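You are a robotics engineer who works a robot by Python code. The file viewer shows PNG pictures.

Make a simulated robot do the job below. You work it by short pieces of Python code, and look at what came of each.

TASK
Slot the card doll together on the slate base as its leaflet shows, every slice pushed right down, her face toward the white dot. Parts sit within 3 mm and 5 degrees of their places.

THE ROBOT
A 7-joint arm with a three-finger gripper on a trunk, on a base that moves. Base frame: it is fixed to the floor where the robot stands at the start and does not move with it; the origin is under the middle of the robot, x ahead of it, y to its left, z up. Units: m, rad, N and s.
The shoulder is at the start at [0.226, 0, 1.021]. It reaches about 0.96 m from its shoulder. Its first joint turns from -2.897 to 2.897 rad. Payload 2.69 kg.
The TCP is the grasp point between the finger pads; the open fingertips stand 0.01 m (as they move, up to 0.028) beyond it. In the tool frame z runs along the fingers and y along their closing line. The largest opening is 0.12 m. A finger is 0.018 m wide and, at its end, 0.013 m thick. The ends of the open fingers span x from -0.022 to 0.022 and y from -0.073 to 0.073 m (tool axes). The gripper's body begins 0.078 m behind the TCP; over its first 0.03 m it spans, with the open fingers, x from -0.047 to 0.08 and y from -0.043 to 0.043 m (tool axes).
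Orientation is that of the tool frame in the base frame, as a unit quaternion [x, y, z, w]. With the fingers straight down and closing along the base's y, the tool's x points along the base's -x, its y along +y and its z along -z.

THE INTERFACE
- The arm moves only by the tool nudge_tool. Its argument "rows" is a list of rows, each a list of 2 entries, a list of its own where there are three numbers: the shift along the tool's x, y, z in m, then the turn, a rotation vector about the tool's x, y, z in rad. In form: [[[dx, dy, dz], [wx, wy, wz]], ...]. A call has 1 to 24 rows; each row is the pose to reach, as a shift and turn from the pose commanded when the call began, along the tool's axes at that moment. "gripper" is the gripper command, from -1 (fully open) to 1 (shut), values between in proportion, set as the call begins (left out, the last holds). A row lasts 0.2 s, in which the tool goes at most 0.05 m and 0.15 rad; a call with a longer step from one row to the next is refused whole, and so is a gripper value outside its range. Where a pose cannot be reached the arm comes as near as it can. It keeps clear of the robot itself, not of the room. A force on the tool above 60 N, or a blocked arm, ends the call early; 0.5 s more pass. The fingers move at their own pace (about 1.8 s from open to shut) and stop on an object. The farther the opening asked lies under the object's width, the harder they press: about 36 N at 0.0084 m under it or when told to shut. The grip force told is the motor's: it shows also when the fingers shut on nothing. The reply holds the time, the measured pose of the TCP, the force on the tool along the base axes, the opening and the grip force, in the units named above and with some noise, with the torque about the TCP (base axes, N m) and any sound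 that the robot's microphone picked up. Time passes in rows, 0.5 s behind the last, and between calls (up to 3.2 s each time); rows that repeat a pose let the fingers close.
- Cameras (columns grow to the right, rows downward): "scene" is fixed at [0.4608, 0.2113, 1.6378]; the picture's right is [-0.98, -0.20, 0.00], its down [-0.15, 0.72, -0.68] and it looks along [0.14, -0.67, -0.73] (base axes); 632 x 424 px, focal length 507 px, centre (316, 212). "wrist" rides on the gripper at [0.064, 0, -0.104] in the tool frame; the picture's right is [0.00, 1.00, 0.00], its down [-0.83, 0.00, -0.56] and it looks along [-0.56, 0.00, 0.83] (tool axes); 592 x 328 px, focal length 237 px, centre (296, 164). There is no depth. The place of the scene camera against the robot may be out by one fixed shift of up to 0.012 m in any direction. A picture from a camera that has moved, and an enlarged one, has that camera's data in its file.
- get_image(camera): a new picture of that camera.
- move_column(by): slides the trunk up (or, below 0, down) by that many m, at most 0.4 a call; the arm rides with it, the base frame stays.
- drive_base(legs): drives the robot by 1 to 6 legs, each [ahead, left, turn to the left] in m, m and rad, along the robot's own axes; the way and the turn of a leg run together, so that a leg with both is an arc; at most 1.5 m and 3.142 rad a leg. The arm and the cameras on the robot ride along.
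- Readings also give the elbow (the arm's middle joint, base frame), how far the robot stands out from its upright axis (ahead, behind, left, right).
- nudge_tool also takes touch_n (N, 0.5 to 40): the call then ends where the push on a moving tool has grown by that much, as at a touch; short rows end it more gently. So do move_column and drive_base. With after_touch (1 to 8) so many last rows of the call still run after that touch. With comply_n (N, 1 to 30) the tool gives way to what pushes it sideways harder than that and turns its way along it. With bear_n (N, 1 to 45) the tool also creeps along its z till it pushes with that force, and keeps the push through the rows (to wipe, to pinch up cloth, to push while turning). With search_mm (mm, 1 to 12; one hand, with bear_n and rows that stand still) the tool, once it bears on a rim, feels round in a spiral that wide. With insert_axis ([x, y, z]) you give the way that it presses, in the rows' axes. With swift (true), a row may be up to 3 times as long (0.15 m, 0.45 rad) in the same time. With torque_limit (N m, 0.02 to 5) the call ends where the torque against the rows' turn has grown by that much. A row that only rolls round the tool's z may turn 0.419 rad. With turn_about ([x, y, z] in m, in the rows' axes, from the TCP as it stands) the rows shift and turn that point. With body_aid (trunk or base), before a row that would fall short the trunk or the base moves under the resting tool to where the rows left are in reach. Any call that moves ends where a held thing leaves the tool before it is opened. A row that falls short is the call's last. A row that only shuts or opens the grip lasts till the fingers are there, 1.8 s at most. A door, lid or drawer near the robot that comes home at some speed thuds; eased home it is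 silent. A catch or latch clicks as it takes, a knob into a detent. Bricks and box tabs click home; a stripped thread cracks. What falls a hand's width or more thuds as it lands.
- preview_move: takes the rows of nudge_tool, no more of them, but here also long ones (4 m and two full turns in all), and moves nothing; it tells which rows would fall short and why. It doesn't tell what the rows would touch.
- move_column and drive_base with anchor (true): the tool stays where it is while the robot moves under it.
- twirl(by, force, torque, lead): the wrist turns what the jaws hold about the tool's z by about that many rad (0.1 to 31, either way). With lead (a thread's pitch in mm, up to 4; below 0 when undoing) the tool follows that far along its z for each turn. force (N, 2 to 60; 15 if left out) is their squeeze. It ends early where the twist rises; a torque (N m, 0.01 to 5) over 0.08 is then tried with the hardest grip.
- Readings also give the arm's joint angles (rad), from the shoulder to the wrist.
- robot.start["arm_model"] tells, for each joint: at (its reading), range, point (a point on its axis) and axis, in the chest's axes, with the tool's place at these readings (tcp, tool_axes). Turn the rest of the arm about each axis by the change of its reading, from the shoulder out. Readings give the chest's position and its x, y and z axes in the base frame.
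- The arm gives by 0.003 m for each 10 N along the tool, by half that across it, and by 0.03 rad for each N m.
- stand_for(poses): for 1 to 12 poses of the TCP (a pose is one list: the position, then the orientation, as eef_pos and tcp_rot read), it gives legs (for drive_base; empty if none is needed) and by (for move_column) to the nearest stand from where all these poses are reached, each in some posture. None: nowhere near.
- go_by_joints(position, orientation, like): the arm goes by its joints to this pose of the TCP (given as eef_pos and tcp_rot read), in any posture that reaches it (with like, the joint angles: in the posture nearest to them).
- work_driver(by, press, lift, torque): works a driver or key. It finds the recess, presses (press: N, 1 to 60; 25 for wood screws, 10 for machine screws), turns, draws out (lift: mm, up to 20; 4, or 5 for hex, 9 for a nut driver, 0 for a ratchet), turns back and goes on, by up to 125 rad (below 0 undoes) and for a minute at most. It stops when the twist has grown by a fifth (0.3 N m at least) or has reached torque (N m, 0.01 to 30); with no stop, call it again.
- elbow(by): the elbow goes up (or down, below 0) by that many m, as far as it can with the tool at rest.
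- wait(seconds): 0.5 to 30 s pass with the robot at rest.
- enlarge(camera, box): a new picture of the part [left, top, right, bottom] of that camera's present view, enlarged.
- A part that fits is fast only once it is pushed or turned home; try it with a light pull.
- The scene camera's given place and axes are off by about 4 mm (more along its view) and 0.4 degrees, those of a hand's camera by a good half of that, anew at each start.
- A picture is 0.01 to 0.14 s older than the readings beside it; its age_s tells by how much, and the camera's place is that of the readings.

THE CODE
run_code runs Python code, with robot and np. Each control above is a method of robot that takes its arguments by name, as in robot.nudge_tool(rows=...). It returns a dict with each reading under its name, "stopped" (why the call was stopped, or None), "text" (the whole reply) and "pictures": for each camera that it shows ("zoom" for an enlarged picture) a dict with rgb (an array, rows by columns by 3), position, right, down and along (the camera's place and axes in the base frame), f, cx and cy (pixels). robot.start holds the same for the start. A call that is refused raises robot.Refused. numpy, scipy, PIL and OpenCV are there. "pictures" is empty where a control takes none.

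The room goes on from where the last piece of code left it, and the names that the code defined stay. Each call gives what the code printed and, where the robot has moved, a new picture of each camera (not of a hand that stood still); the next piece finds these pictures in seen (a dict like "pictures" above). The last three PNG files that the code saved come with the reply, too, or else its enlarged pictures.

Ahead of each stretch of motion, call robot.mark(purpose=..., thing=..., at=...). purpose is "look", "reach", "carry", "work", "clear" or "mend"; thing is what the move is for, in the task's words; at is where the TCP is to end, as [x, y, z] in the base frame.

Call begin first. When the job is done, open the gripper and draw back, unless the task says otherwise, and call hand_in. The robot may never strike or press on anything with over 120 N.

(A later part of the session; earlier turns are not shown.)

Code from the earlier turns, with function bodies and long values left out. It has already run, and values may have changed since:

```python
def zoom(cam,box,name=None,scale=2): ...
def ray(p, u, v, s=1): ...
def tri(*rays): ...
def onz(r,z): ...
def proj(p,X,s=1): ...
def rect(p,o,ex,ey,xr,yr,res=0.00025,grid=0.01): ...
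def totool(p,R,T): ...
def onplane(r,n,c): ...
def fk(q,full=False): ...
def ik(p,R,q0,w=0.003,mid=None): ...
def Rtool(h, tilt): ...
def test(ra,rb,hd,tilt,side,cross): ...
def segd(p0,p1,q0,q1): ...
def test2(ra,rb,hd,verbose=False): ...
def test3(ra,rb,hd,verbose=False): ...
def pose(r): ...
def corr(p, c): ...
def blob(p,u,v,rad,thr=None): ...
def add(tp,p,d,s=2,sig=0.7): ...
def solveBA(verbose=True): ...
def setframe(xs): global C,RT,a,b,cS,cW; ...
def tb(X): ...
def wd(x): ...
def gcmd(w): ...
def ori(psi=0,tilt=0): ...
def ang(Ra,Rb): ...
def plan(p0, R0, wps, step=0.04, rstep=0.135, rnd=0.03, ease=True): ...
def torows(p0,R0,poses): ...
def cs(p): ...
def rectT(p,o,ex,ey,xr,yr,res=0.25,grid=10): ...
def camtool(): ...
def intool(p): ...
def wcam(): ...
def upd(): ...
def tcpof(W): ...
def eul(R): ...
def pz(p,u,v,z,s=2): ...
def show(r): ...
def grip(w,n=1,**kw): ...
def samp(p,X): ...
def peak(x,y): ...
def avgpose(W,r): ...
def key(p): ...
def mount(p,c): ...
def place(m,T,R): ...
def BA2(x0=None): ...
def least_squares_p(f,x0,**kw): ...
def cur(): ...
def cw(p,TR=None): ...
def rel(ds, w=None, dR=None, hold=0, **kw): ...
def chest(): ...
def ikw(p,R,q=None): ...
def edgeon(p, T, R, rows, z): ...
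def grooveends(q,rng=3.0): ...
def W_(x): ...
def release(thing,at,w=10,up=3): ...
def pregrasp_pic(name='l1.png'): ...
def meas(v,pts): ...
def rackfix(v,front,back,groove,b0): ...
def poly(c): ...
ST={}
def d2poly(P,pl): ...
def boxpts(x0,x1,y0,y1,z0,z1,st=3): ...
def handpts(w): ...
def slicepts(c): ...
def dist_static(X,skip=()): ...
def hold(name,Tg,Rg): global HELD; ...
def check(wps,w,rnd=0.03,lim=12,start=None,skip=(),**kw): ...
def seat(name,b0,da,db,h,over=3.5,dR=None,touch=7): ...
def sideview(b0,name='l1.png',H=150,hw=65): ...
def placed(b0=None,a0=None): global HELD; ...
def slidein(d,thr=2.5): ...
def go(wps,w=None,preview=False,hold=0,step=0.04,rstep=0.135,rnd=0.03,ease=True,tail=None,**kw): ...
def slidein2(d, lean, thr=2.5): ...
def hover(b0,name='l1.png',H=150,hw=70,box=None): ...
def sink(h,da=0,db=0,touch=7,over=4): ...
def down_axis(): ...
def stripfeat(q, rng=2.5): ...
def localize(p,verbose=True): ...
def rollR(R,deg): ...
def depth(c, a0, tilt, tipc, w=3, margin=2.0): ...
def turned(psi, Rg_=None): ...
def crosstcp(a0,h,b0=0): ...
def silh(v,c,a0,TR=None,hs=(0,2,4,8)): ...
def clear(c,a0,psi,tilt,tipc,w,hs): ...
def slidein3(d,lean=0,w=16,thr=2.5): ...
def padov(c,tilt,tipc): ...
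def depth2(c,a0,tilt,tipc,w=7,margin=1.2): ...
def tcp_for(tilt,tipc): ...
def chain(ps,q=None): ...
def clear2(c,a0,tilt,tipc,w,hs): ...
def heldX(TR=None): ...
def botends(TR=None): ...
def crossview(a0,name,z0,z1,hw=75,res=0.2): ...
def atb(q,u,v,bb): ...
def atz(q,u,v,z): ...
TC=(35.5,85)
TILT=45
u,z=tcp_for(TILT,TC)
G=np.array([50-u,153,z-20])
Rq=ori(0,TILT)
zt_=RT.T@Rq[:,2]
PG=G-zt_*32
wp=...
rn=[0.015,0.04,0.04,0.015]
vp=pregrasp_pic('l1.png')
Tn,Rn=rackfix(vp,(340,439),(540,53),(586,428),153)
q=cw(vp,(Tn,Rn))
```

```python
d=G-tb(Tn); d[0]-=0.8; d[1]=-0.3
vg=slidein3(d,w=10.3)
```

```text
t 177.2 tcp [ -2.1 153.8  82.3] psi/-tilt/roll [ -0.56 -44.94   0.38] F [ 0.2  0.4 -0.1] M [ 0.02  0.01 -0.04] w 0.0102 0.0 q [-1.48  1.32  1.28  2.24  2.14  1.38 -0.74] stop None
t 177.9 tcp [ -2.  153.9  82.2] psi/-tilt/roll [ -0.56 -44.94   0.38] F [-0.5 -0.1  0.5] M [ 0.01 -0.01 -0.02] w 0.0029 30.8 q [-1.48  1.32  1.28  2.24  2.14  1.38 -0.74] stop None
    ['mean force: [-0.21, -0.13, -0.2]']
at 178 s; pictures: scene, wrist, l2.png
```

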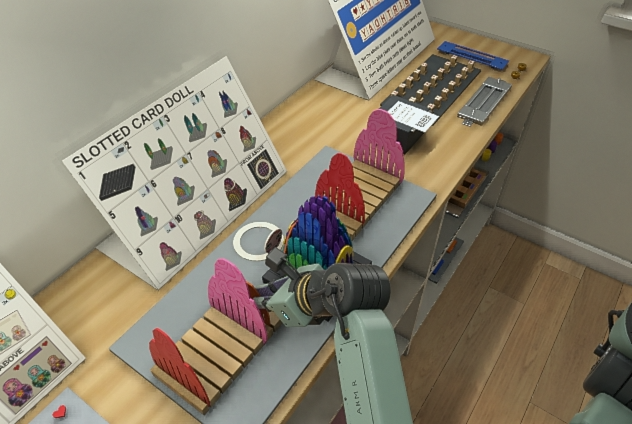

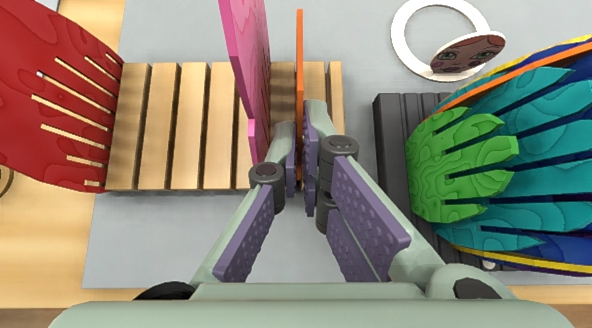

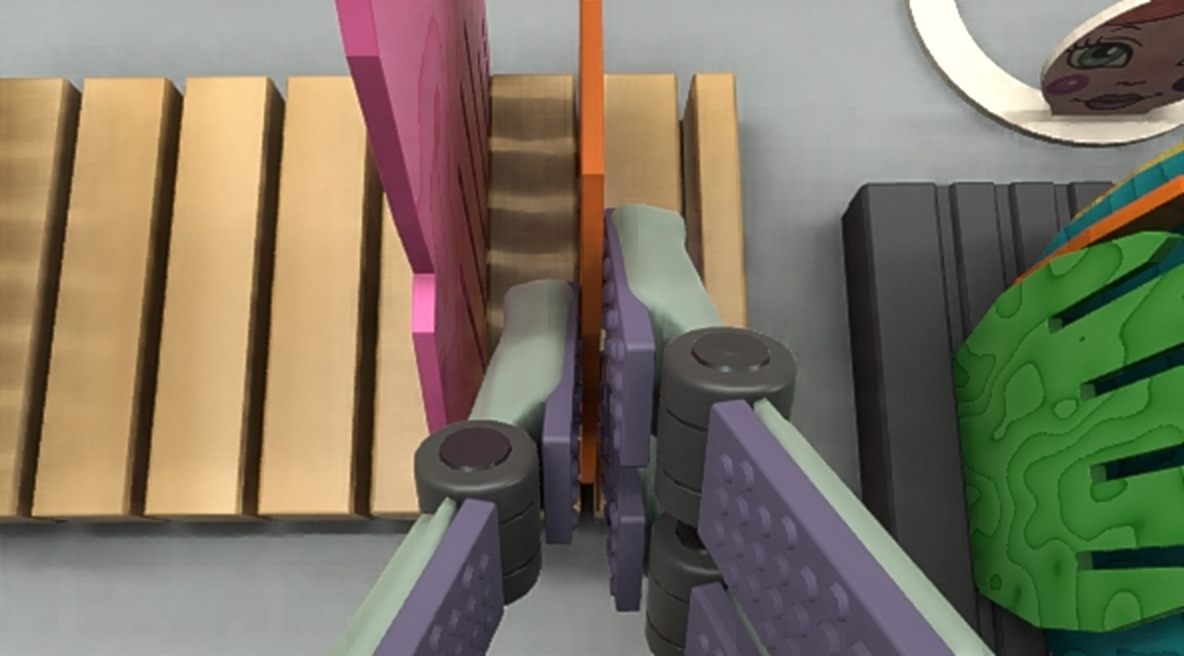

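```python
Tg,Rg=rackfix(vg,(300,513),(540,75),(587,500),153)
q=cw(vg,(Tg,Rg)); m=[pz(q,592,175,99.5)[0]+22.6,pz(q,591,335,79.6)[0]+39.6,pz(q,588,484,4.9)[0]+53]; print(m)
ac=np.mean(m)
ST['orange2']=('orange',np.array([ac,153,-20.]),0)
hold('orange2',Tg,Rg); RG=Rg; off=tb(Tg)-np.array([ac,153,-20]); off[1]=0; print(off,eul(RG))
t0_=tb(cur()[0])
wp=[(wd(t0_+[0,-0.5,40]),turned(0)),(wd([-25,138,190]),turned(-5)),(wd([-55,100,255]),turned(-45)),(crosstcp(-48,180),turned(-90)),(crosstcp(-40.5,150),turned(-90))]
rn=[0.015,0.04,0.03,0.015]
check(wp,3,rn,lim=20)
chain([(tb(p_),R_) for p_,R_ in wp])
```

```text
rackfix [ 0.26 -1.05  0.13] [ -1.73 152.81  82.37]
[np.float64(49.65511256314106), np.float64(50.07706321430351), np.float64(49.27661254313877)]
[-51.3954   0.     102.3682] [ -0.5571 -44.937    0.3794]
  near ('hand', 'pink2') (5.4, [-2.0, 154.0, 88.0])
  near ('held', 'blue2') (-1.3, [-51.0, 97.0, 253.0])
  near ('held', 'purple2') (-1.4, [-51.0, 75.0, 269.0])
  near ('held', 'purple1') (-1.3, [-51.0, 74.0, 270.0])
  near ('held', 'blue1') (1.7, [-51.0, 72.0, 271.0])
[ -2. 153. 122.] [-1.45  1.37  1.18  2.21  2.05  1.43 -0.75] 0.0 0.35
[-25. 138. 190.] [-1.43  1.45  1.01  2.21  1.86  1.5  -0.69] 0.0 0.36
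[-55. 100. 255.] [-1.38  1.46  0.83  1.97  1.32  1.51  0.05] 0.0 0.5
[-48.  51. 282.] [-1.22  1.74  1.08  1.53  0.72  1.61  0.89] 0.0 0.39
[-41.  51. 252.] [-1.23  1.71  1.13  1.56  0.75  1.57  0.93] 0.0 0.43
at 178 s; pictures: none, as the robot has not moved
```

```python
wp=[(wd(t0_+[0,-0.5,40]),turned(0)),(wd([-22,142,215]),turned(-3)),(wd([-58,118,298]),turned(-40)),(crosstcp(-52,196),turned(-88)),(crosstcp(-41.5,170),turned(-90)),(crosstcp(-40.5,150),turned(-90))]
rn=[0.015,0.04,0.03,0.015,0.008]
check(wp,3,rn,lim=20)
chain([(tb(p_),R_) for p_,R_ in wp])
```

```text
near ('hand', 'pink2') (5.4, [-2.0, 154.0, 88.0])
  near ('held', 'blue2') (13.6, [-41.0, 51.0, 252.0])
  near ('held', 'purple2') (5.3, [-41.0, 51.0, 252.0])
  near ('held', 'purple1') (5.3, [-41.0, 51.0, 252.0])
  near ('held', 'blue1') (13.6, [-41.0, 51.0, 252.0])
[ -2. 153. 122.] [-1.45  1.37  1.18  2.21  2.05  1.43 -0.75] 0.0 0.35
[-22. 142. 215.] [-1.42  1.52  0.98  2.16  1.82  1.51 -0.72] 0.0 0.4
[-58. 118. 298.] [-1.41  1.57  0.8   1.91  1.27  1.51 -0.01] 0.0 0.5
[-52.  51. 298.] [-1.22  1.75  1.04  1.53  0.73  1.62  0.84] 0.0 0.39
[-41.  51. 272.] [-1.21  1.74  1.1   1.52  0.73  1.6   0.91] 0.0 0.4
[-41.  51. 252.] [-1.23  1.71  1.13  1.56  0.75  1.57  0.93] 0.0 0.43
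at 178 s; pictures: none, as the robot has not moved
```

```python
robot.mark(purpose='carry',thing='orange slice',at=W_(tb(crosstcp(-40,46))))
r=go(wp,rnd=rn,tail=(4,2.5,1.8))
T,R=cur(); botends()
vl=zoom('wrist',[250,160,350,240],'l1.png',2)
s=crossview(-40,'l2.png',110,280)
```

```text
t 182.4 tcp [-41.2  49.7 252.8] psi/-tilt/roll [-89.81 -45.07   0.13] F [-0.3  0.6 -0.1] M [ 0.    0.02 -0.02] w 0.0029 33.2 q [-1.1   1.51  0.88  1.55  0.98  1.76  0.76] stop None
bottom ends [-40.53 -49.93 150.68] [-41.01  46.07 150.46] mid [-40.77  -1.93 150.57]
at 182 s; pictures: scene, wrist, l1.png, l2.png
```

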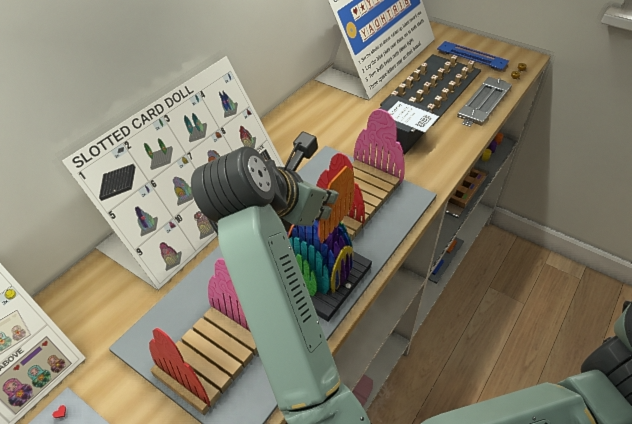

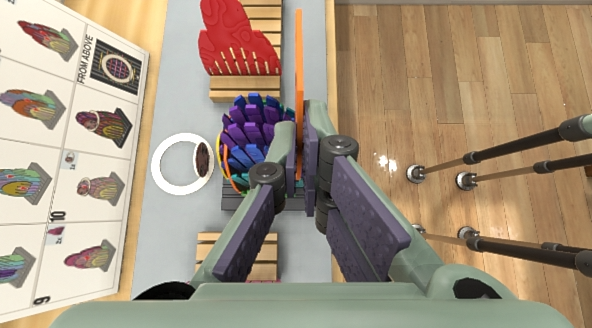

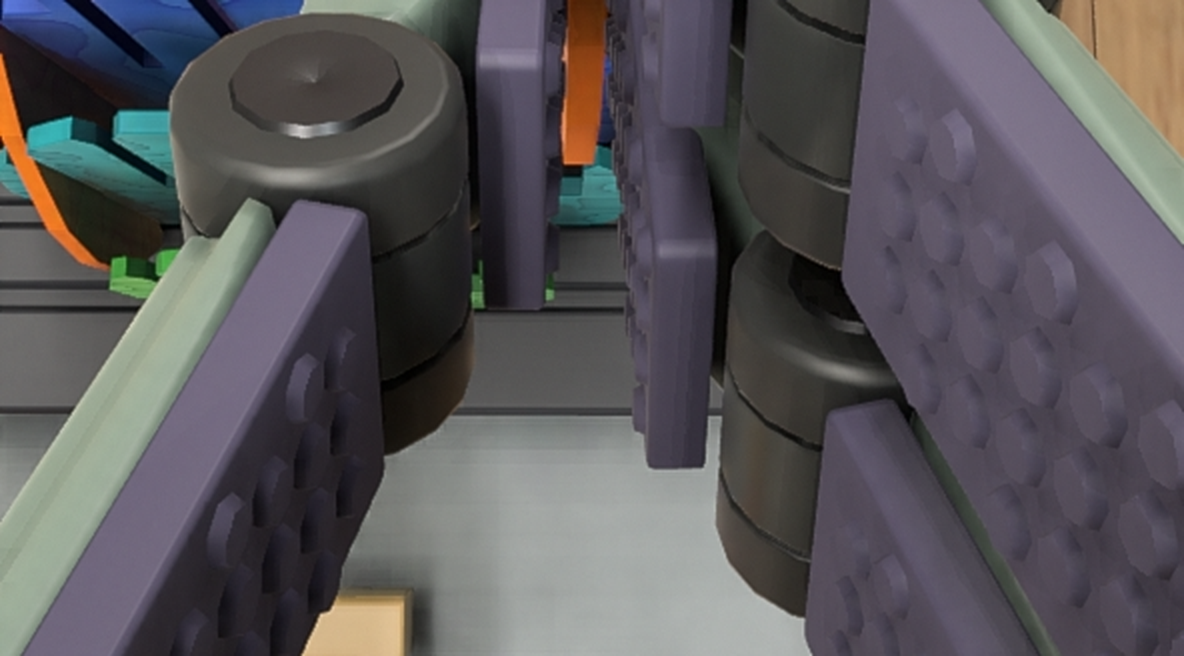

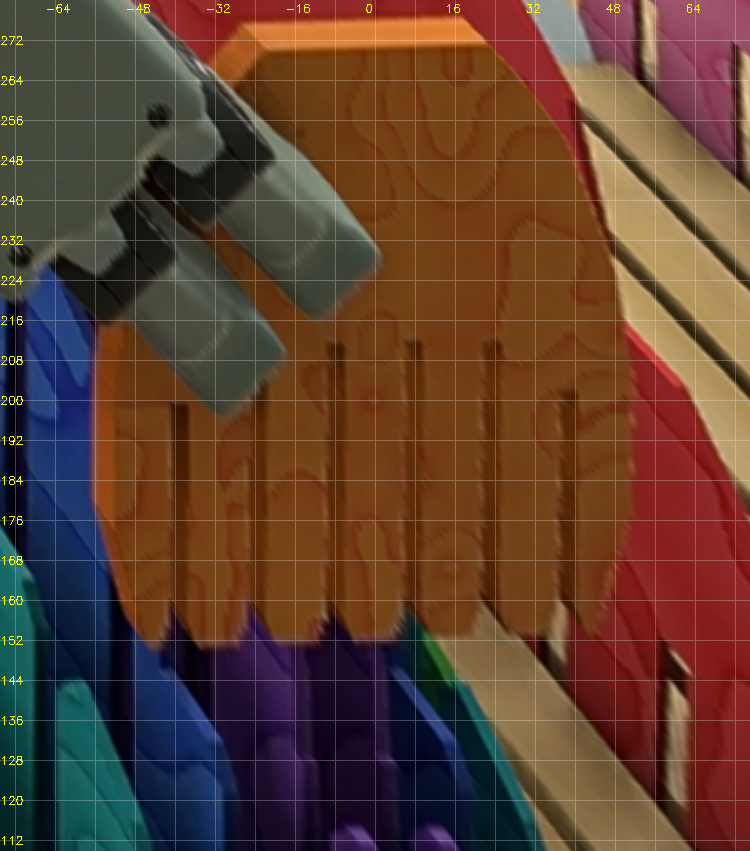

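```python
q=cw(vl)
for uu,vv_ in((30,281),(30,290),(30,306),(30,312),(560,407),(560,416)): print((uu,vv_),pz(q,uu,vv_,0).round(2))
print('teal slot',pz(q,570,195,49.8).round(2),'orange low corner',pz(q,578.5,164,175.4).round(2))
vt=zoom('wrist',[250,0,350,110],'l1.png',2)
vb=zoom('wrist',[200,150,300,225],'l2.png',2)
def bandc(v,row,c0,c1,col='o'):
    im=v['rgb'].astype(float)[row-1:row+2,c0:c1].mean(0); m=im[:,0]-im[:,2]; print(row,np.round(m).astype(int).tolist())
```

```text
(30, 281) [62.31 51.73  0.  ]
(30, 290) [62.22 53.43  0.  ]
(30, 306) [62.05 56.46  0.  ]
(30, 312) [61.98 57.6   0.  ]
(560, 407) [-39.07  75.05   0.  ]
(560, 416) [-39.08  76.72   0.  ]
teal slot [-40.65  40.5   49.8 ] orange low corner [-40.96  51.39 175.4 ]
at 182 s; pictures: l1.png, l2.png
```

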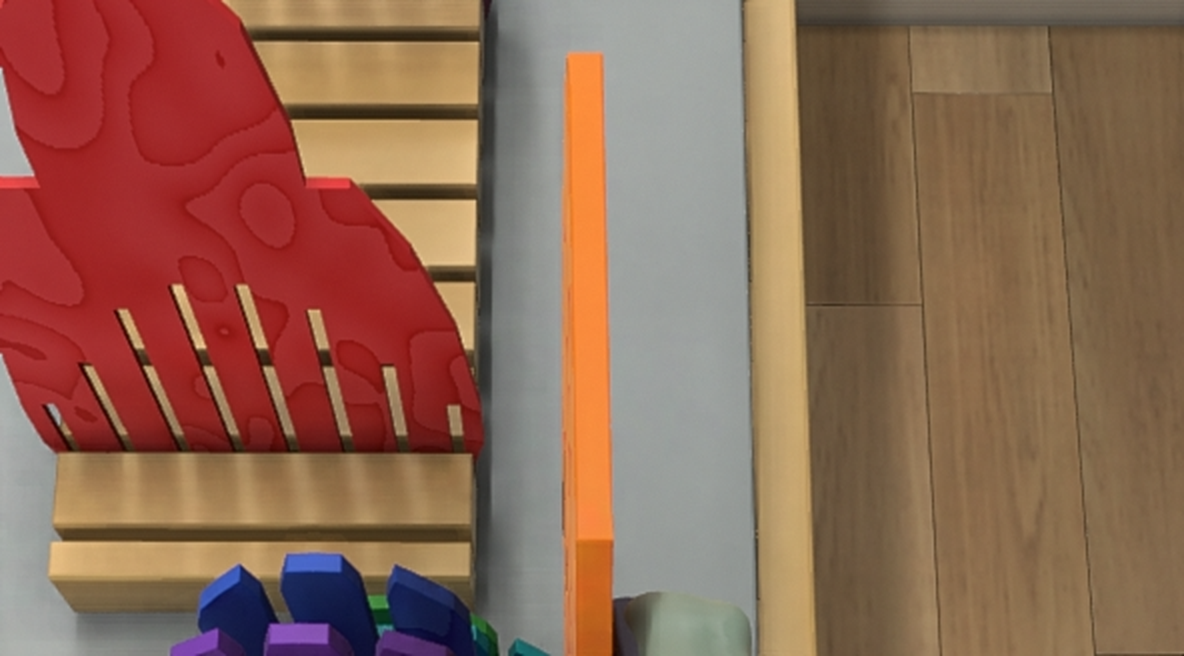

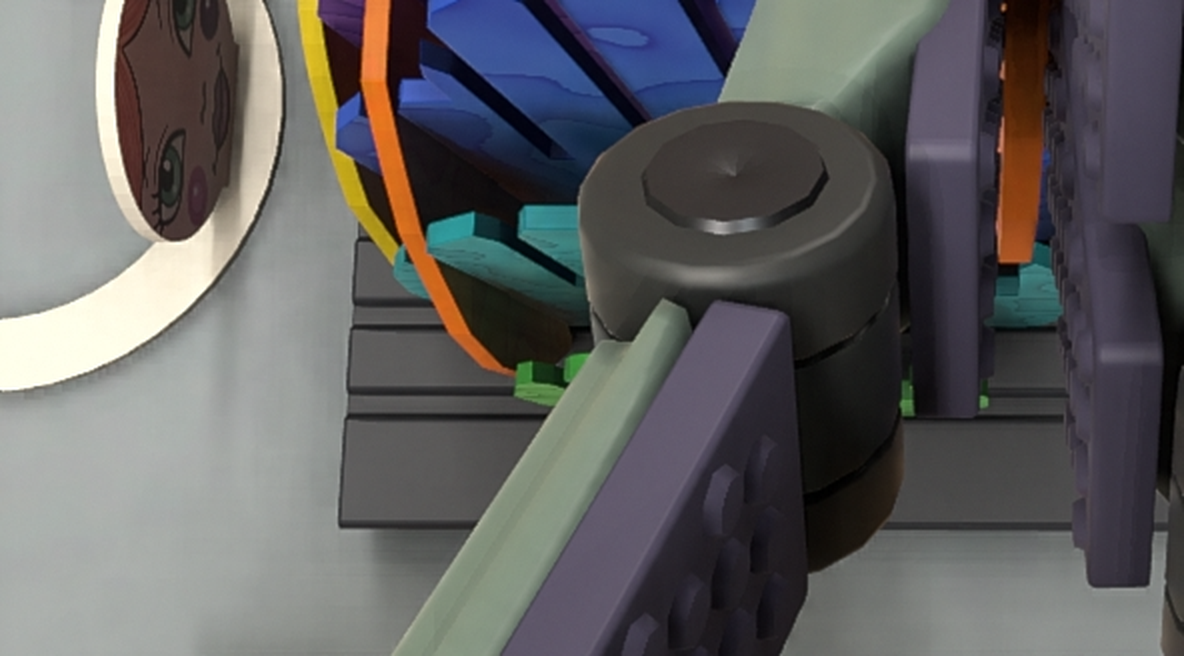

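```python
q=cw(vt); print(pz(q,585,54,270.1).round(2),pz(q,594.5,540,270).round(2))
q=cw(vb); print(pz(q,340,500,0).round(2),pz(q,355,260,0).round(2), pz(q,1007,294,49.8).round(2), pz(q,1015.5,262,175.4).round(2))
```

```text
[-40.24 -24.18 270.1 ] [-41.04  20.9  270.  ]
[77.15 71.67  0.  ] [77.19 28.85  0.  ] [-40.82  40.28  49.8 ] [-41.    51.35 175.4 ]
at 182 s; pictures: none, as the robot has not moved
```

```python
robot.mark(purpose='work',thing='orange slice',at=W_(tb(crosstcp(-40,46))))
zs=[4,12,22,32,46,60,74,86,93,99,103.5]
r=rel([[-0.1,1.2,-z] for z in zs],dR=[[0,0,-0.9]]*len(zs),touch_n=3)
T,R=cur(); botends()
vl=zoom('wrist',[250,160,350,240],'l1.png',2)
s=crossview(-40,'l2.png',0,180)
```

```text
t 186.9 tcp [-41.   51.4 150. ] psi/-tilt/roll [-90.8  -45.02   0.26] F [-0.2 -0.1  0.8] M [ 0.02 -0.    0.01] w 0.0029 32.8 q [-1.16  1.32  0.99  1.68  1.1   1.7   0.85] stop None
bottom ends [-41.76 -48.14  47.73] [-40.73  47.85  47.6 ] mid [-41.24  -0.15  47.67]
at 187 s; pictures: scene, wrist, l1.png, l2.png
```

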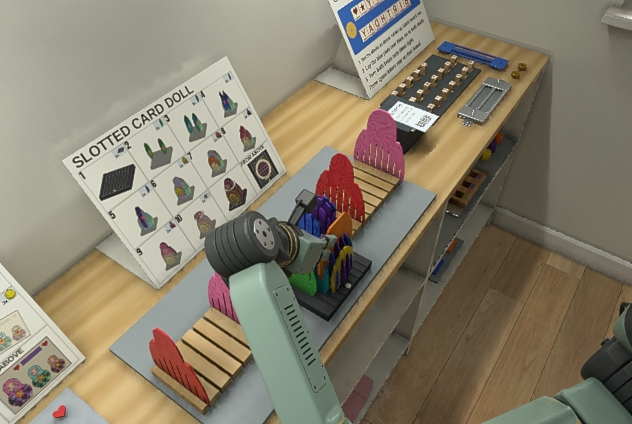

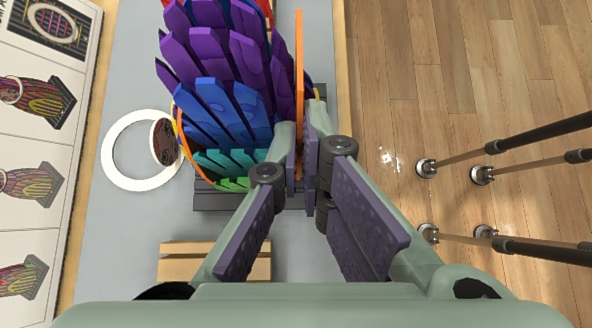

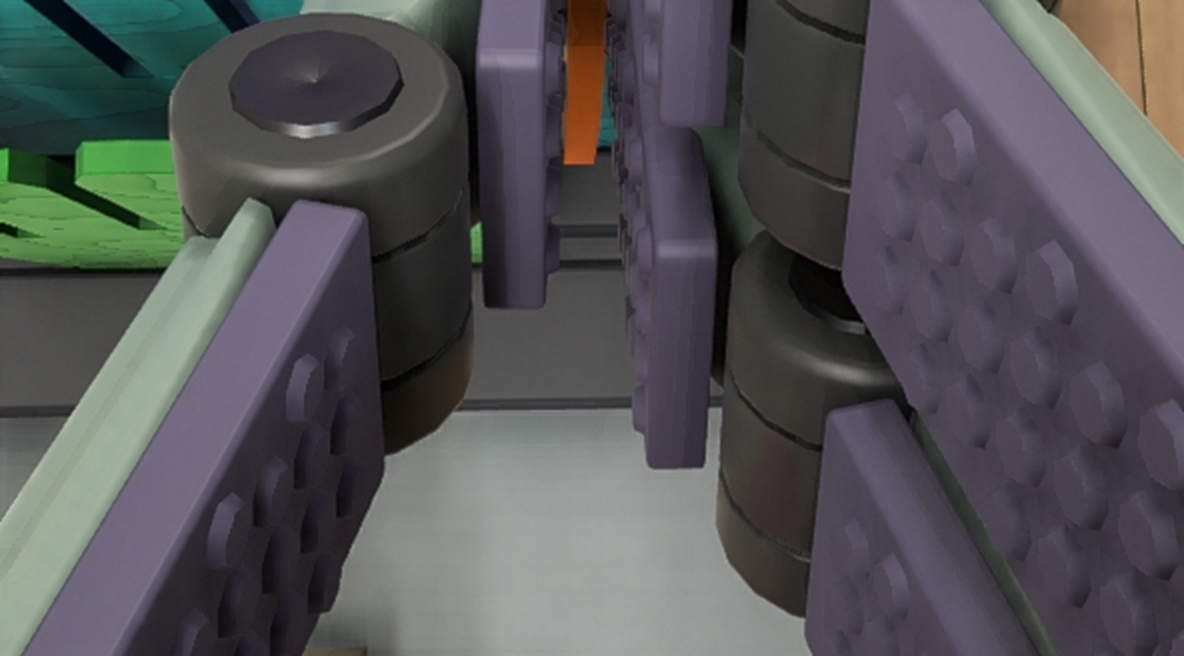

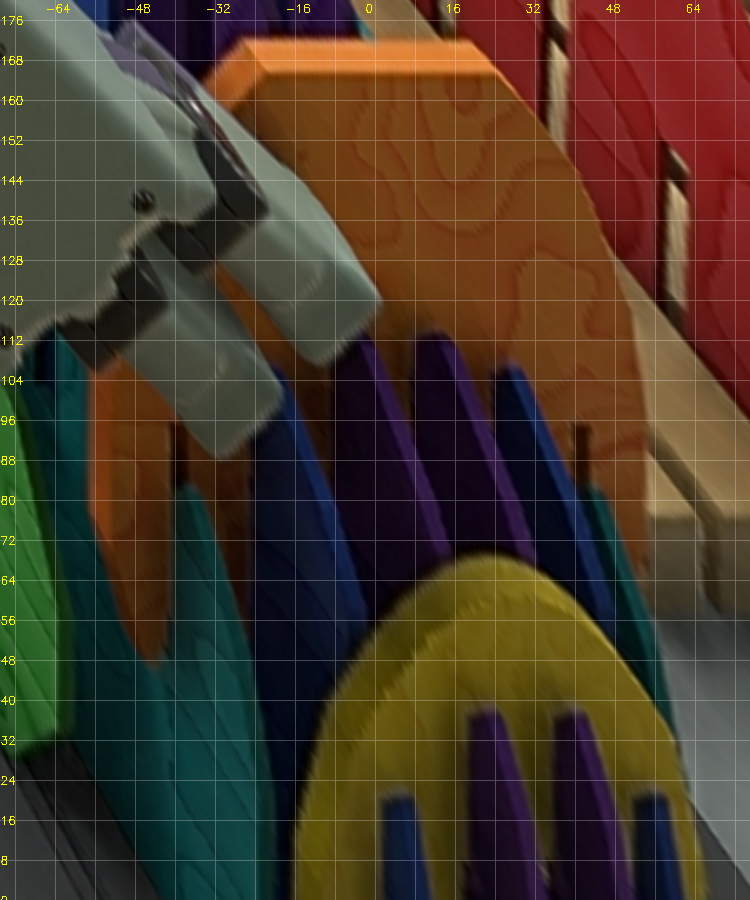

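```python
robot.mark(purpose='clear',thing='orange slice',at=W_(tb(cur()[0])+[0,0,0.5]))
r=rel([[0,0,0],[0,0,0.5]],w=7.5)
T,R=cur(); v=zoom('wrist',[200,30,400,230],'l1.png',2)
silh(v,'orange',-40.3,hs=(0,2,4)); print(proj(cw(v),wd([[-40.3,22.6,119.5],[-40.3,22.6,121.5]]),2).round(1))
s=crossview(-40,'l2.png',-10,160)
```

```text
t 187.5 tcp [-41.1  51.5 149.9] psi/-tilt/roll [-90.78 -44.97   0.21] F [-0.5  0.6  0.8] M [-0.   -0.02 -0.02] w 0.0081 0.0 q [-1.16  1.32  0.99  1.68  1.1   1.7   0.85] stop None
0 [580.  101.2] [-40. -40. 100.] [583.9 510. ] [-40.  53.  25.]
2 [580.   96.1] [-40. -40. 102.] [583.9 509.3] [-40.  53.  27.]
4 [580.   90.8] [-40. -40. 104.] [583.9 508.7] [-40.  53.  29.]
[[584.  313.9]
 [584.  310.4]]
at 188 s; pictures: scene, wrist, l1.png, l2.png
```

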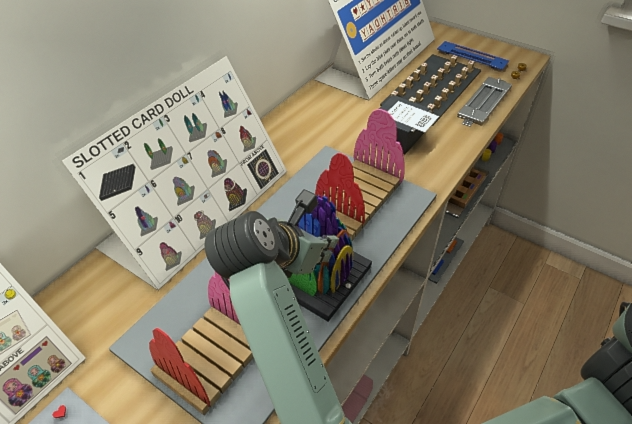

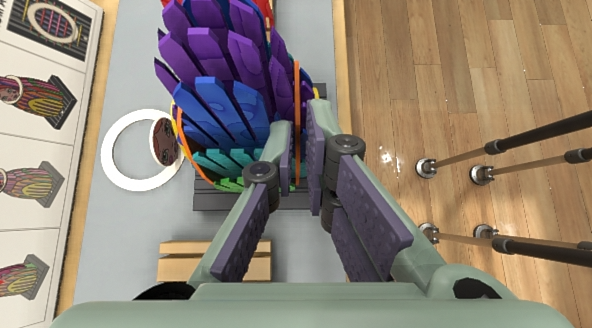

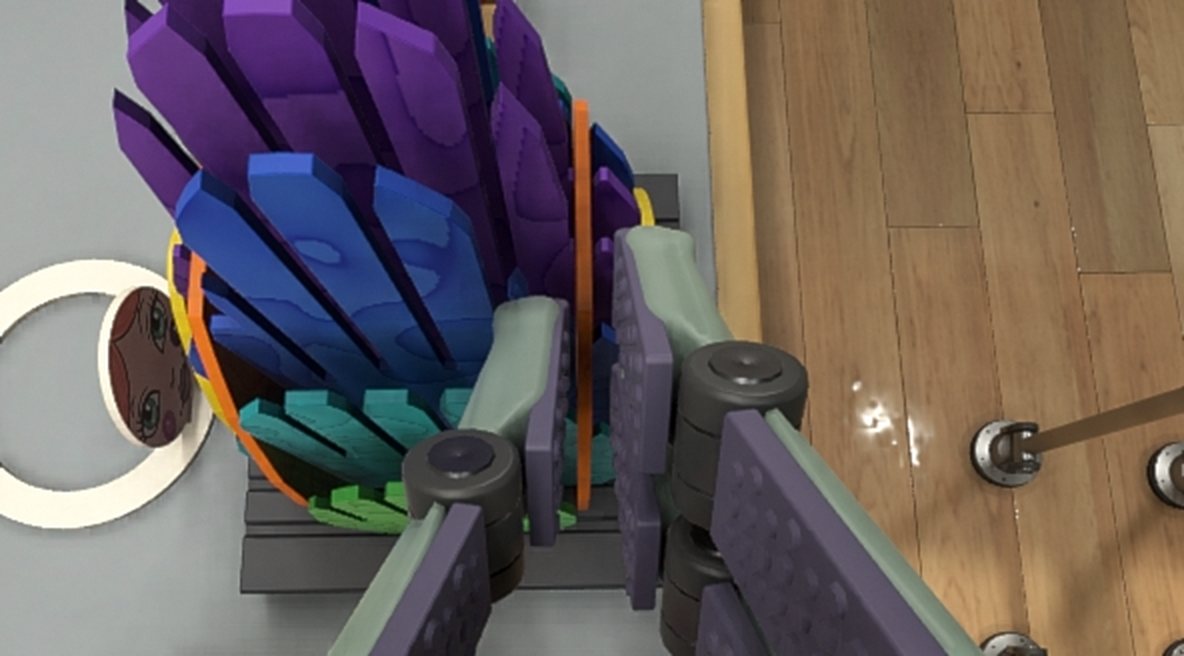

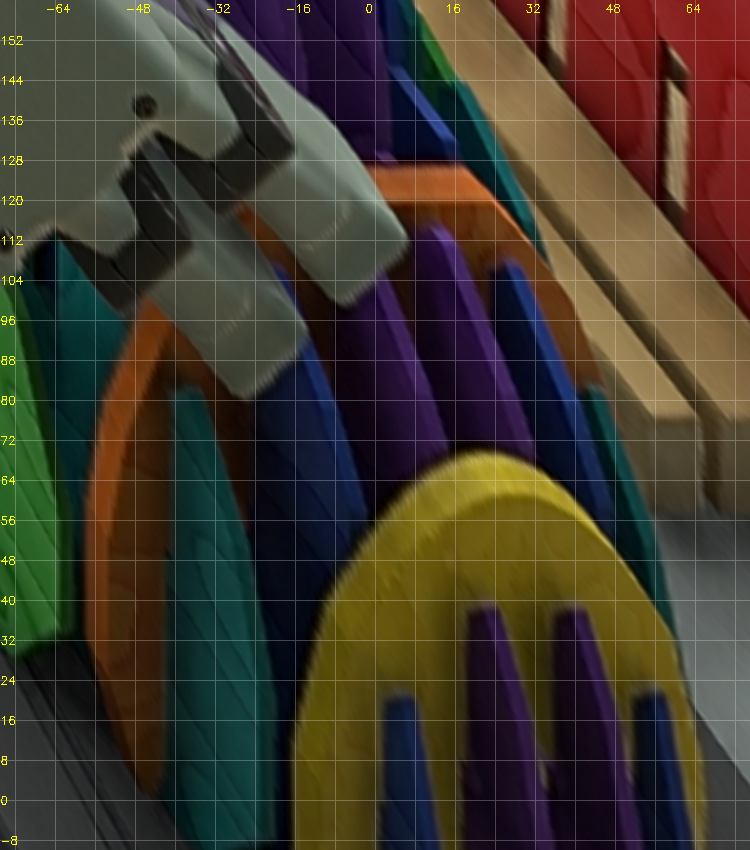

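```python
placed(a0=-40)
for tilt,tc in((35,(6,158)),(35,(8,160)),(35,(10,158)),(30,(6,162)),(25,(4,163)),(45,(10,158)),(45,(13,155))):
    print(tilt,tc,padov('red',tilt,tc),[depth2('red',a0,tilt,tc,7.5,1.5) for a0 in(-24,24)])
for tilt,tc in((35,(8,160)),(25,(4,163))):
    u,z=tcp_for(tilt,tc); print(tilt,u,z)
    for a0 in(-24,24): chain([([a0,u,z+200],ori(-90,tilt)),([a0,u,z+35],ori(-90,tilt))])
    chain([([50-u,-153,z-20],ori(0,tilt)),([50-u,-153,z+60],ori(0,tilt)),([0,-100,z+200],ori(-45,tilt))])
    chain([([50-u,321,z-20],ori(0,tilt)),([50-u,321,z+60],ori(0,tilt)),([0,200,z+200],ori(-45,tilt))])
```

```text
35 (6, 158) [223, 215, 144] [(np.float64(34.0), 'purple2'), (np.float64(34.0), 'purple2')]
35 (8, 160) [178, 173, 96] [(np.float64(30.0), 'purple2'), (np.float64(32.0), 'blue2')]
35 (10, 158) [174, 195, 78] [(np.float64(32.0), 'purple2'), (np.float64(32.0), 'blue2')]
30 (6, 162) [179, 148, 98] [(np.float64(30.0), 'purple2'), (np.float64(30.0), 'purple2')]
25 (4, 163) [193, 132, 106] [(np.float64(30.0), 'purple2'), (np.float64(30.0), 'purple2')]
45 (10, 158) [167, 165, 105] [(np.float64(32.0), 'purple2'), (np.float64(38.0), 'blue2')]
45 (13, 155) [153, 176, 74] [(np.float64(32.0), 'purple2'), (np.float64(38.0), 'blue2')]
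35 21.47904625424958 179.2500730407913
[-24.  21. 379.] [-0.96  1.96  1.    1.17  0.81  1.86  0.82] 0.0002 0.15
[-24.  21. 214.] [-1.13  1.73  1.17  1.58  0.91  1.58  0.86] 0.0 0.42
[ 24.  21. 379.] [-0.81  2.    1.09  0.92  0.86  1.9   0.95] 0.0002 0.1
[ 24.  21. 214.] [-1.01  1.75  1.22  1.38  0.93  1.61  0.94] 0.0 0.4
[  29. -153.  159.] [-0.65  1.77  1.3   1.88  1.89  1.62 -1.31] 0.0 0.39
[  29. -153.  239.] [-0.62  1.87  1.18  1.76  1.79  1.7  -1.22] 0.0001 0.3
[   0. -100.  379.] [-0.77  1.89  0.85  1.51  1.37  1.68 -0.24] 0.0001 0.27
[ 29. 321. 159.] [-1.45  1.47  1.05  1.68  1.79  1.51 -0.24] 0.0 0.5
[ 29. 321. 239.] [-1.44  1.67  1.04  1.56  1.62  1.51 -0.23] 0.0 0.5
[  0. 200. 379.] [-1.26  1.91  0.92  1.22  1.1   1.73  0.42] 0.0001 0.25
25 13.931529150906437 184.29823299536127
[-24.  14. 384.] [-0.89  2.05  1.05  1.12  0.89  1.94  0.83] 0.0002 0.06
[-24.  14. 219.] [-1.06  1.8   1.17  1.57  0.99  1.66  0.8 ] 0.0001 0.35
[ 24.  14. 384.] [-0.73  2.09  1.16  0.85  0.95  1.99  0.97] 0.0003 0.02
[ 24.  14. 219.] [-0.95  1.82  1.23  1.37  1.01  1.68  0.89] 0.0001 0.32
[  36. -153.  164.] [-0.6   1.81  1.3   1.7   1.71  1.65 -1.2 ] 0.0001 0.35
[  36. -153.  244.] [-0.56  1.91  1.21  1.57  1.62  1.74 -1.12] 0.0001 0.25
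[   0. -100.  384.] [-0.7   2.01  0.95  1.33  1.29  1.8  -0.18] 0.0001 0.15
[ 36. 321. 164.] [-1.4   1.68  1.2   1.5   1.58  1.52 -0.22] 0.0 0.49
[ 36. 321. 244.] [-1.34  1.79  1.12  1.36  1.51  1.62 -0.17] 0.0 0.37
[  0. 200. 384.] [-1.18  2.03  1.02  1.09  1.1   1.86  0.46] 0.0002 0.14
at 188 s; pictures: none, as the robot has not moved
```

```python
TC=(7,159); TILT=35
u,z=tcp_for(TILT,TC); G=np.array([50-u,321,z-20]); Rq=ori(0,TILT); zt_=RT.T@Rq[:,2]; PG=G-zt_*36; print(G,PG)
wp=[(wd([-48,68,176]),ori(-90,45)),(wd([-62,130,215]),ori(-60,42)),(wd([-35,260,228]),ori(-8,36)),(wd(PG+[-8,-5,14]),Rq),(wd(PG+[0,-4,0]),Rq)]
rn=[0.015,0.04,0.05,0.015]
check(wp,8,rn,lim=20)
chain([(tb(p_),R_) for p_,R_ in wp]+[(G,Rq)])
```

```text
[ 29.521  321.     158.2501] [  8.8722 321.     187.7395]
  near ('hand', 'teal2') (12.4, [-42.0, 55.0, 155.0])
  near ('hand', 'blue2') (5.5, [-42.0, 55.0, 155.0])
  near ('hand', 'purple2') (17.4, [-42.0, 55.0, 155.0])
[-48.  68. 176.] [-1.31  1.61  1.22  1.66  0.81  1.51  1.01] 0.0 0.5
[-62. 130. 215.] [-1.55  1.66  1.12  1.85  0.95  1.35  0.55] 0.0 0.5
[-35. 260. 228.] [-1.6   1.66  1.03  1.86  1.48  1.44 -0.27] 0.0 0.5
[  1. 316. 202.] [-1.56  1.66  1.12  1.72  1.58  1.41 -0.28] 0.0 0.5
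[  9. 317. 188.] [-1.55  1.64  1.15  1.72  1.6   1.39 -0.28] 0.0 0.52
[ 30. 321. 158.] [-1.52  1.61  1.2   1.68  1.65  1.35 -0.27] 0.0 0.55
at 188 s; pictures: none, as the robot has not moved
```

```python
robot.mark(purpose='reach',thing='red slice',at=W_(G))
r=go(wp,rnd=rn)
vp=pregrasp_pic('l1.png')
s=zoom('scene',[260,170,380,330],'l2.png',2)
```

```text
t 191.1 tcp [  7.8 316.7 187.2] psi/-tilt/roll [  0.06 -34.92  -0.32] F [-0.1  0.4  0. ] M [ 0.02 -0.05  0.03] w 0.0081 0.0 q [-1.53  1.6   1.11  1.72  1.63  1.43 -0.28] stop None
at 191 s; pictures: scene, wrist, l1.png, l2.png
```

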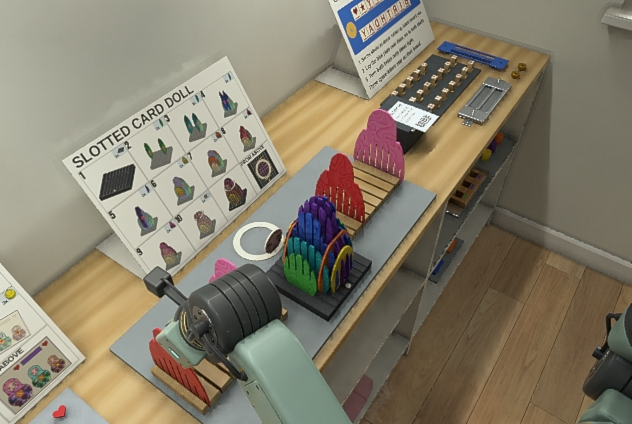

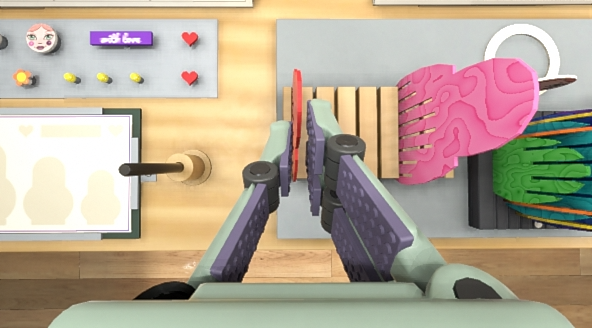

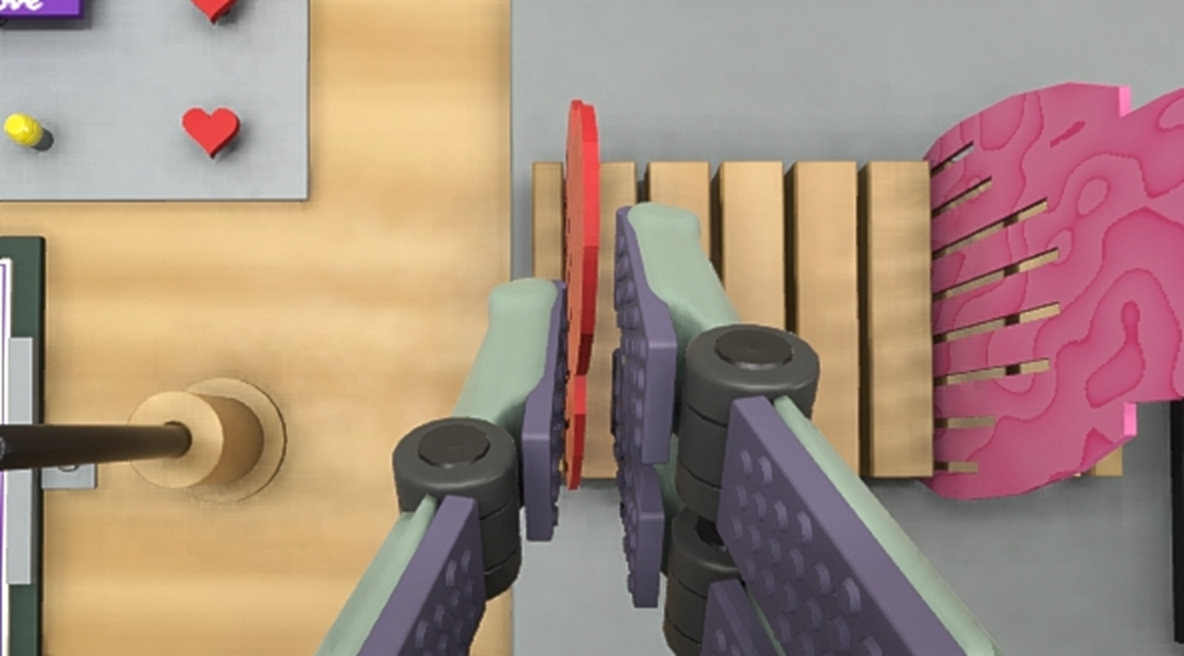

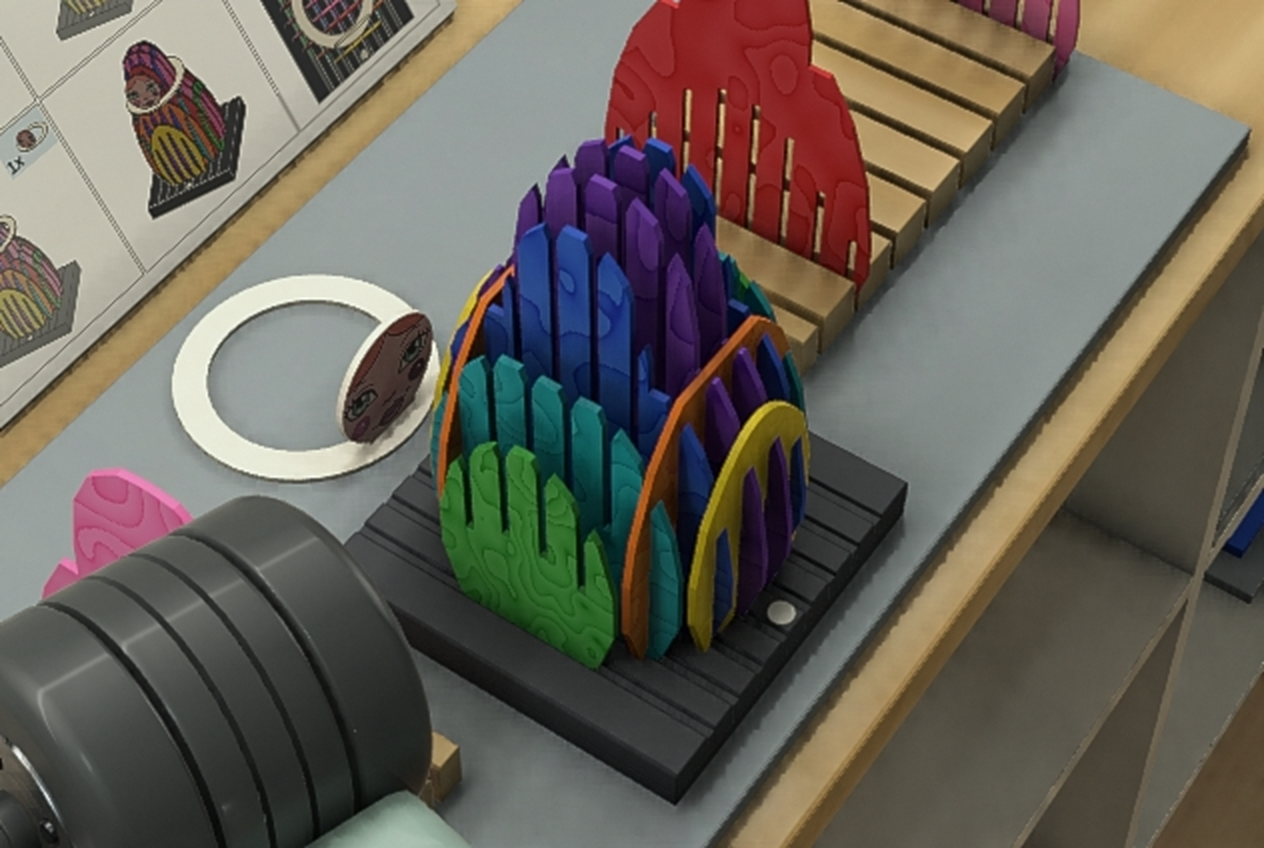

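```python
Tn,Rn=rackfix(vp,(880,477),(750,162),(643,164),293)
q=cw(vp,(Tn,Rn))
print(pz(q,715,164,1).round(2),pz(q,790,164,1).round(2))
print('top',pz(q,591,200,158).round(2),'shoulder',pz(q,579,376,99.5).round(2),pz(q,579,405,99.5).round(2),'low',pz(q,573,489,4.9).round(2))
print(G-tb(Tn))
```

```text
rackfix [ 0.93  0.22 -0.28] [  8.68 316.93 186.87]
[109.24 265.54   1.  ] [109.19 236.93   1.  ]
top [ 48.71 316.38 158.  ] shoulder [ 20.51 318.34  99.5 ] [ 13.02 318.37  99.5 ] low [-13.95 320.07   4.9 ]
[ 20.8426   4.0653 -28.6227]
at 191 s; pictures: none, as the robot has not moved
```

```python
def slidein3(d,lean=0,w=16,thr=2.5):
    # d: shift to the upright grasp; lean: where the slice's top stands from upright
    d=np.array(d,float); L=np.array([0,lean,0.]); side=np.array([0,d[1]+lean,0]); dd=d*[1,0,1]
    r=rel([list(side*min(1,2.5*s)+dd*s) for s in (0.2,0.55,0.87,1.0)],w=w)
    if abs(np.array(r['force'])).max()<thr:
        r=rel([list(-L*0.6),list(-L)],w=0,hold=1) if abs(lean)>0.5 else grip(0)
    else: print('FORCE')
    return pregrasp_pic('l2.png')
d=G-tb(Tn); d[0]-=0.6; d[1]=3.6
vg=slidein3(d,lean=-4.0,w=16)
```

```text
t 192.4 tcp [ 29.3 315.6 159. ] psi/-tilt/roll [  0.13 -34.97  -0.31] F [-0.  -0.2  0.1] M [-0.03  0.01 -0.03] w 0.0161 0.1 q [-1.5   1.57  1.16  1.69  1.68  1.39 -0.28] stop None
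t 193.0 tcp [ 28.2 321.2 158.5] psi/-tilt/roll [  0.06 -34.9   -0.38] F [-0.8 -0.1  0.2] M [-0.02 -0.02  0.  ] w 0.0033 18.1 q [-1.5   1.57  1.16  1.68  1.68  1.39 -0.26] stop None
at 193 s; pictures: scene, wrist, l2.png
```

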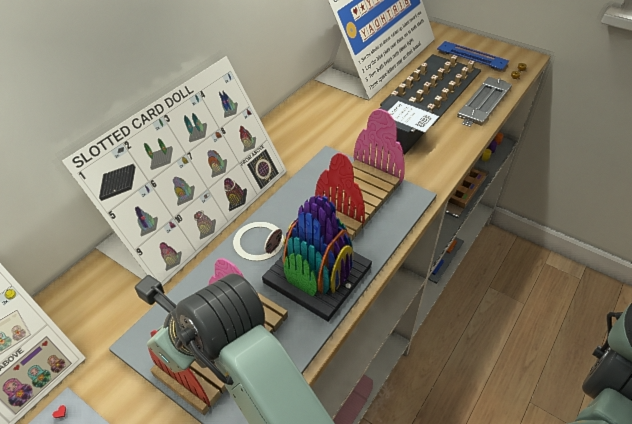

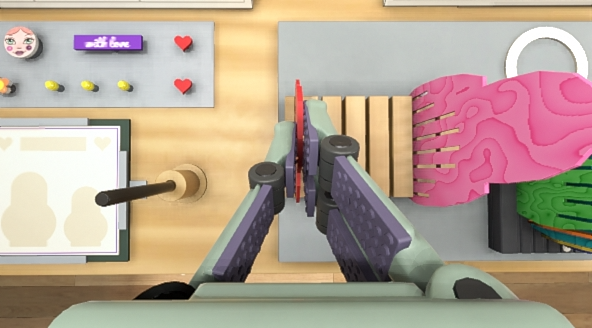

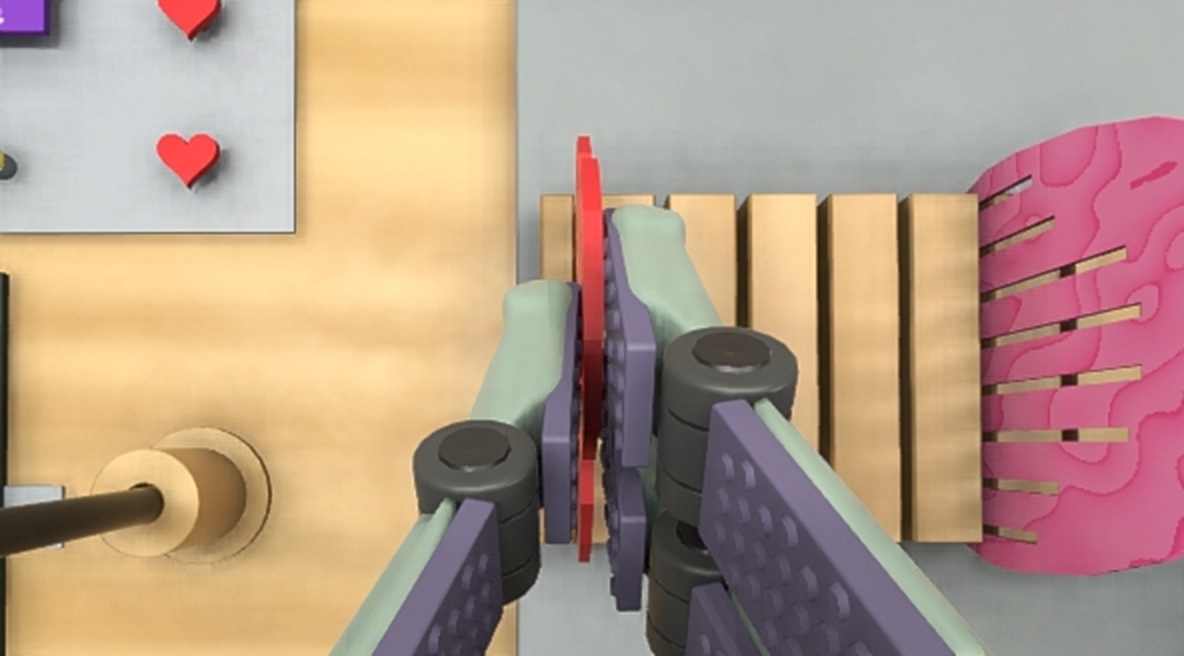

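```python
Tg,Rg=rackfix(vg,(920,542),(780,195),(743,197),265)
q=cw(vg,(Tg,Rg)); print(pz(q,586,461,99.5).round(2),pz(q,586,502,99.5).round(2),pz(q,584,137,99.5).round(2),pz(q,584,561,4.9).round(2),pz(q,584,561,29.8).round(2), tb(q['position']))
hold('red2',Tg,Rg); RG=Rg; off=tb(Tg)-np.array([50,321,-20]); off[1]=0; print(off,eul(RG))
t0_=tb(cur()[0])
wp=[(wd(t0_+[0,0,45]),turned(0)),(wd([26,305,300]),turned(-3)),(wd([22,225,378]),turned(-35)),(wd([24,95,385]),turned(-85)),(crosstcp(24,205),turned(-90)),(crosstcp(24,190),turned(-90))]
rn=[0.015,0.04,0.04,0.03,0.008]
check(wp,3,rn,lim=20)
chain([(tb(p_),R_) for p_,R_ in wp])
```

```text
rackfix [ 1.77  0.02 -0.06] [ 29.95 321.18 158.39]
[ 20.47 321.26  99.5 ] [ 11.35 321.3   99.5 ] [ 93.12 321.38  99.5 ] [-15.43 320.57   4.9 ] [-11.83 320.89  29.8 ] [ 24.5984 324.1828 281.7471]
[-20.0523   0.     178.3927] [  0.0601 -34.9038  -0.3775]
  near ('held', 'purple2') (9.6, [24.0, 20.0, 368.0])
  near ('held', 'purple1') (9.6, [24.0, 20.0, 368.0])
[ 28. 321. 203.] [-1.48  1.64  1.11  1.62  1.63  1.44 -0.25] 0.0 0.52
[ 26. 305. 300.] [-1.38  1.76  0.97  1.46  1.54  1.59 -0.18] 0.0 0.4
[ 22. 225. 378.] [-1.24  1.91  0.92  1.18  1.22  1.71  0.31] 0.0001 0.26
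[ 24.  95. 385.] [-0.9   2.03  1.13  0.82  0.85  1.95  1.02] 0.0003 0.06
[ 24.  20. 383.] [-0.8   2.01  1.09  0.9   0.86  1.91  0.95] 0.0002 0.09
[ 24.  20. 368.] [-0.83  1.98  1.1   0.96  0.86  1.88  0.94] 0.0002 0.13
at 193 s; pictures: none, as the robot has not moved
```

```python
wp=[(wd(t0_+[0,0,45]),turned(0)),(wd([26,308,300]),turned(-3)),(wd([20,235,374]),turned(-35)),(wd([23,110,376]),turned(-86)),(crosstcp(24,198),turned(-90)),(crosstcp(24,186),turned(-90))]
rn=[0.015,0.04,0.04,0.03,0.006]
check(wp,3,rn,lim=20)
robot.mark(purpose='carry',thing='red slice',at=W_(tb(crosstcp(24,33))))
r=go(wp,rnd=rn,tail=(2.5,1.8))
T,R=cur(); botends()
vl=zoom('wrist',[240,130,360,240],'l1.png',2)
s=crossview(24,'l2.png',150,370,res=0.25)
```

```text
near ('held', 'purple2') (6.2, [24.0, 20.0, 364.0])
  near ('held', 'purple1') (6.2, [24.0, 20.0, 364.0])
  near ('held', 'blue1') (17.0, [24.0, 20.0, 364.0])
  near ('held', 'blue2') (17.0, [24.0, 20.0, 364.0])
t 197.4 tcp [ 27.1  19.  363. ] psi/-tilt/roll [-90.04 -34.75   0.27] F [-0.4  0.   0.4] M [-0.04  0.01  0.  ] w 0.0033 33.8 q [-0.8   1.93  1.    0.97  0.96  1.92  0.9 ] stop None
bottom ends [ 27.95 -56.55 184.4 ] [ 27.73  55.45 184.7 ] mid [ 27.84  -0.55 184.55]
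at 197 s; pictures: scene, wrist, l1.png, l2.png
```

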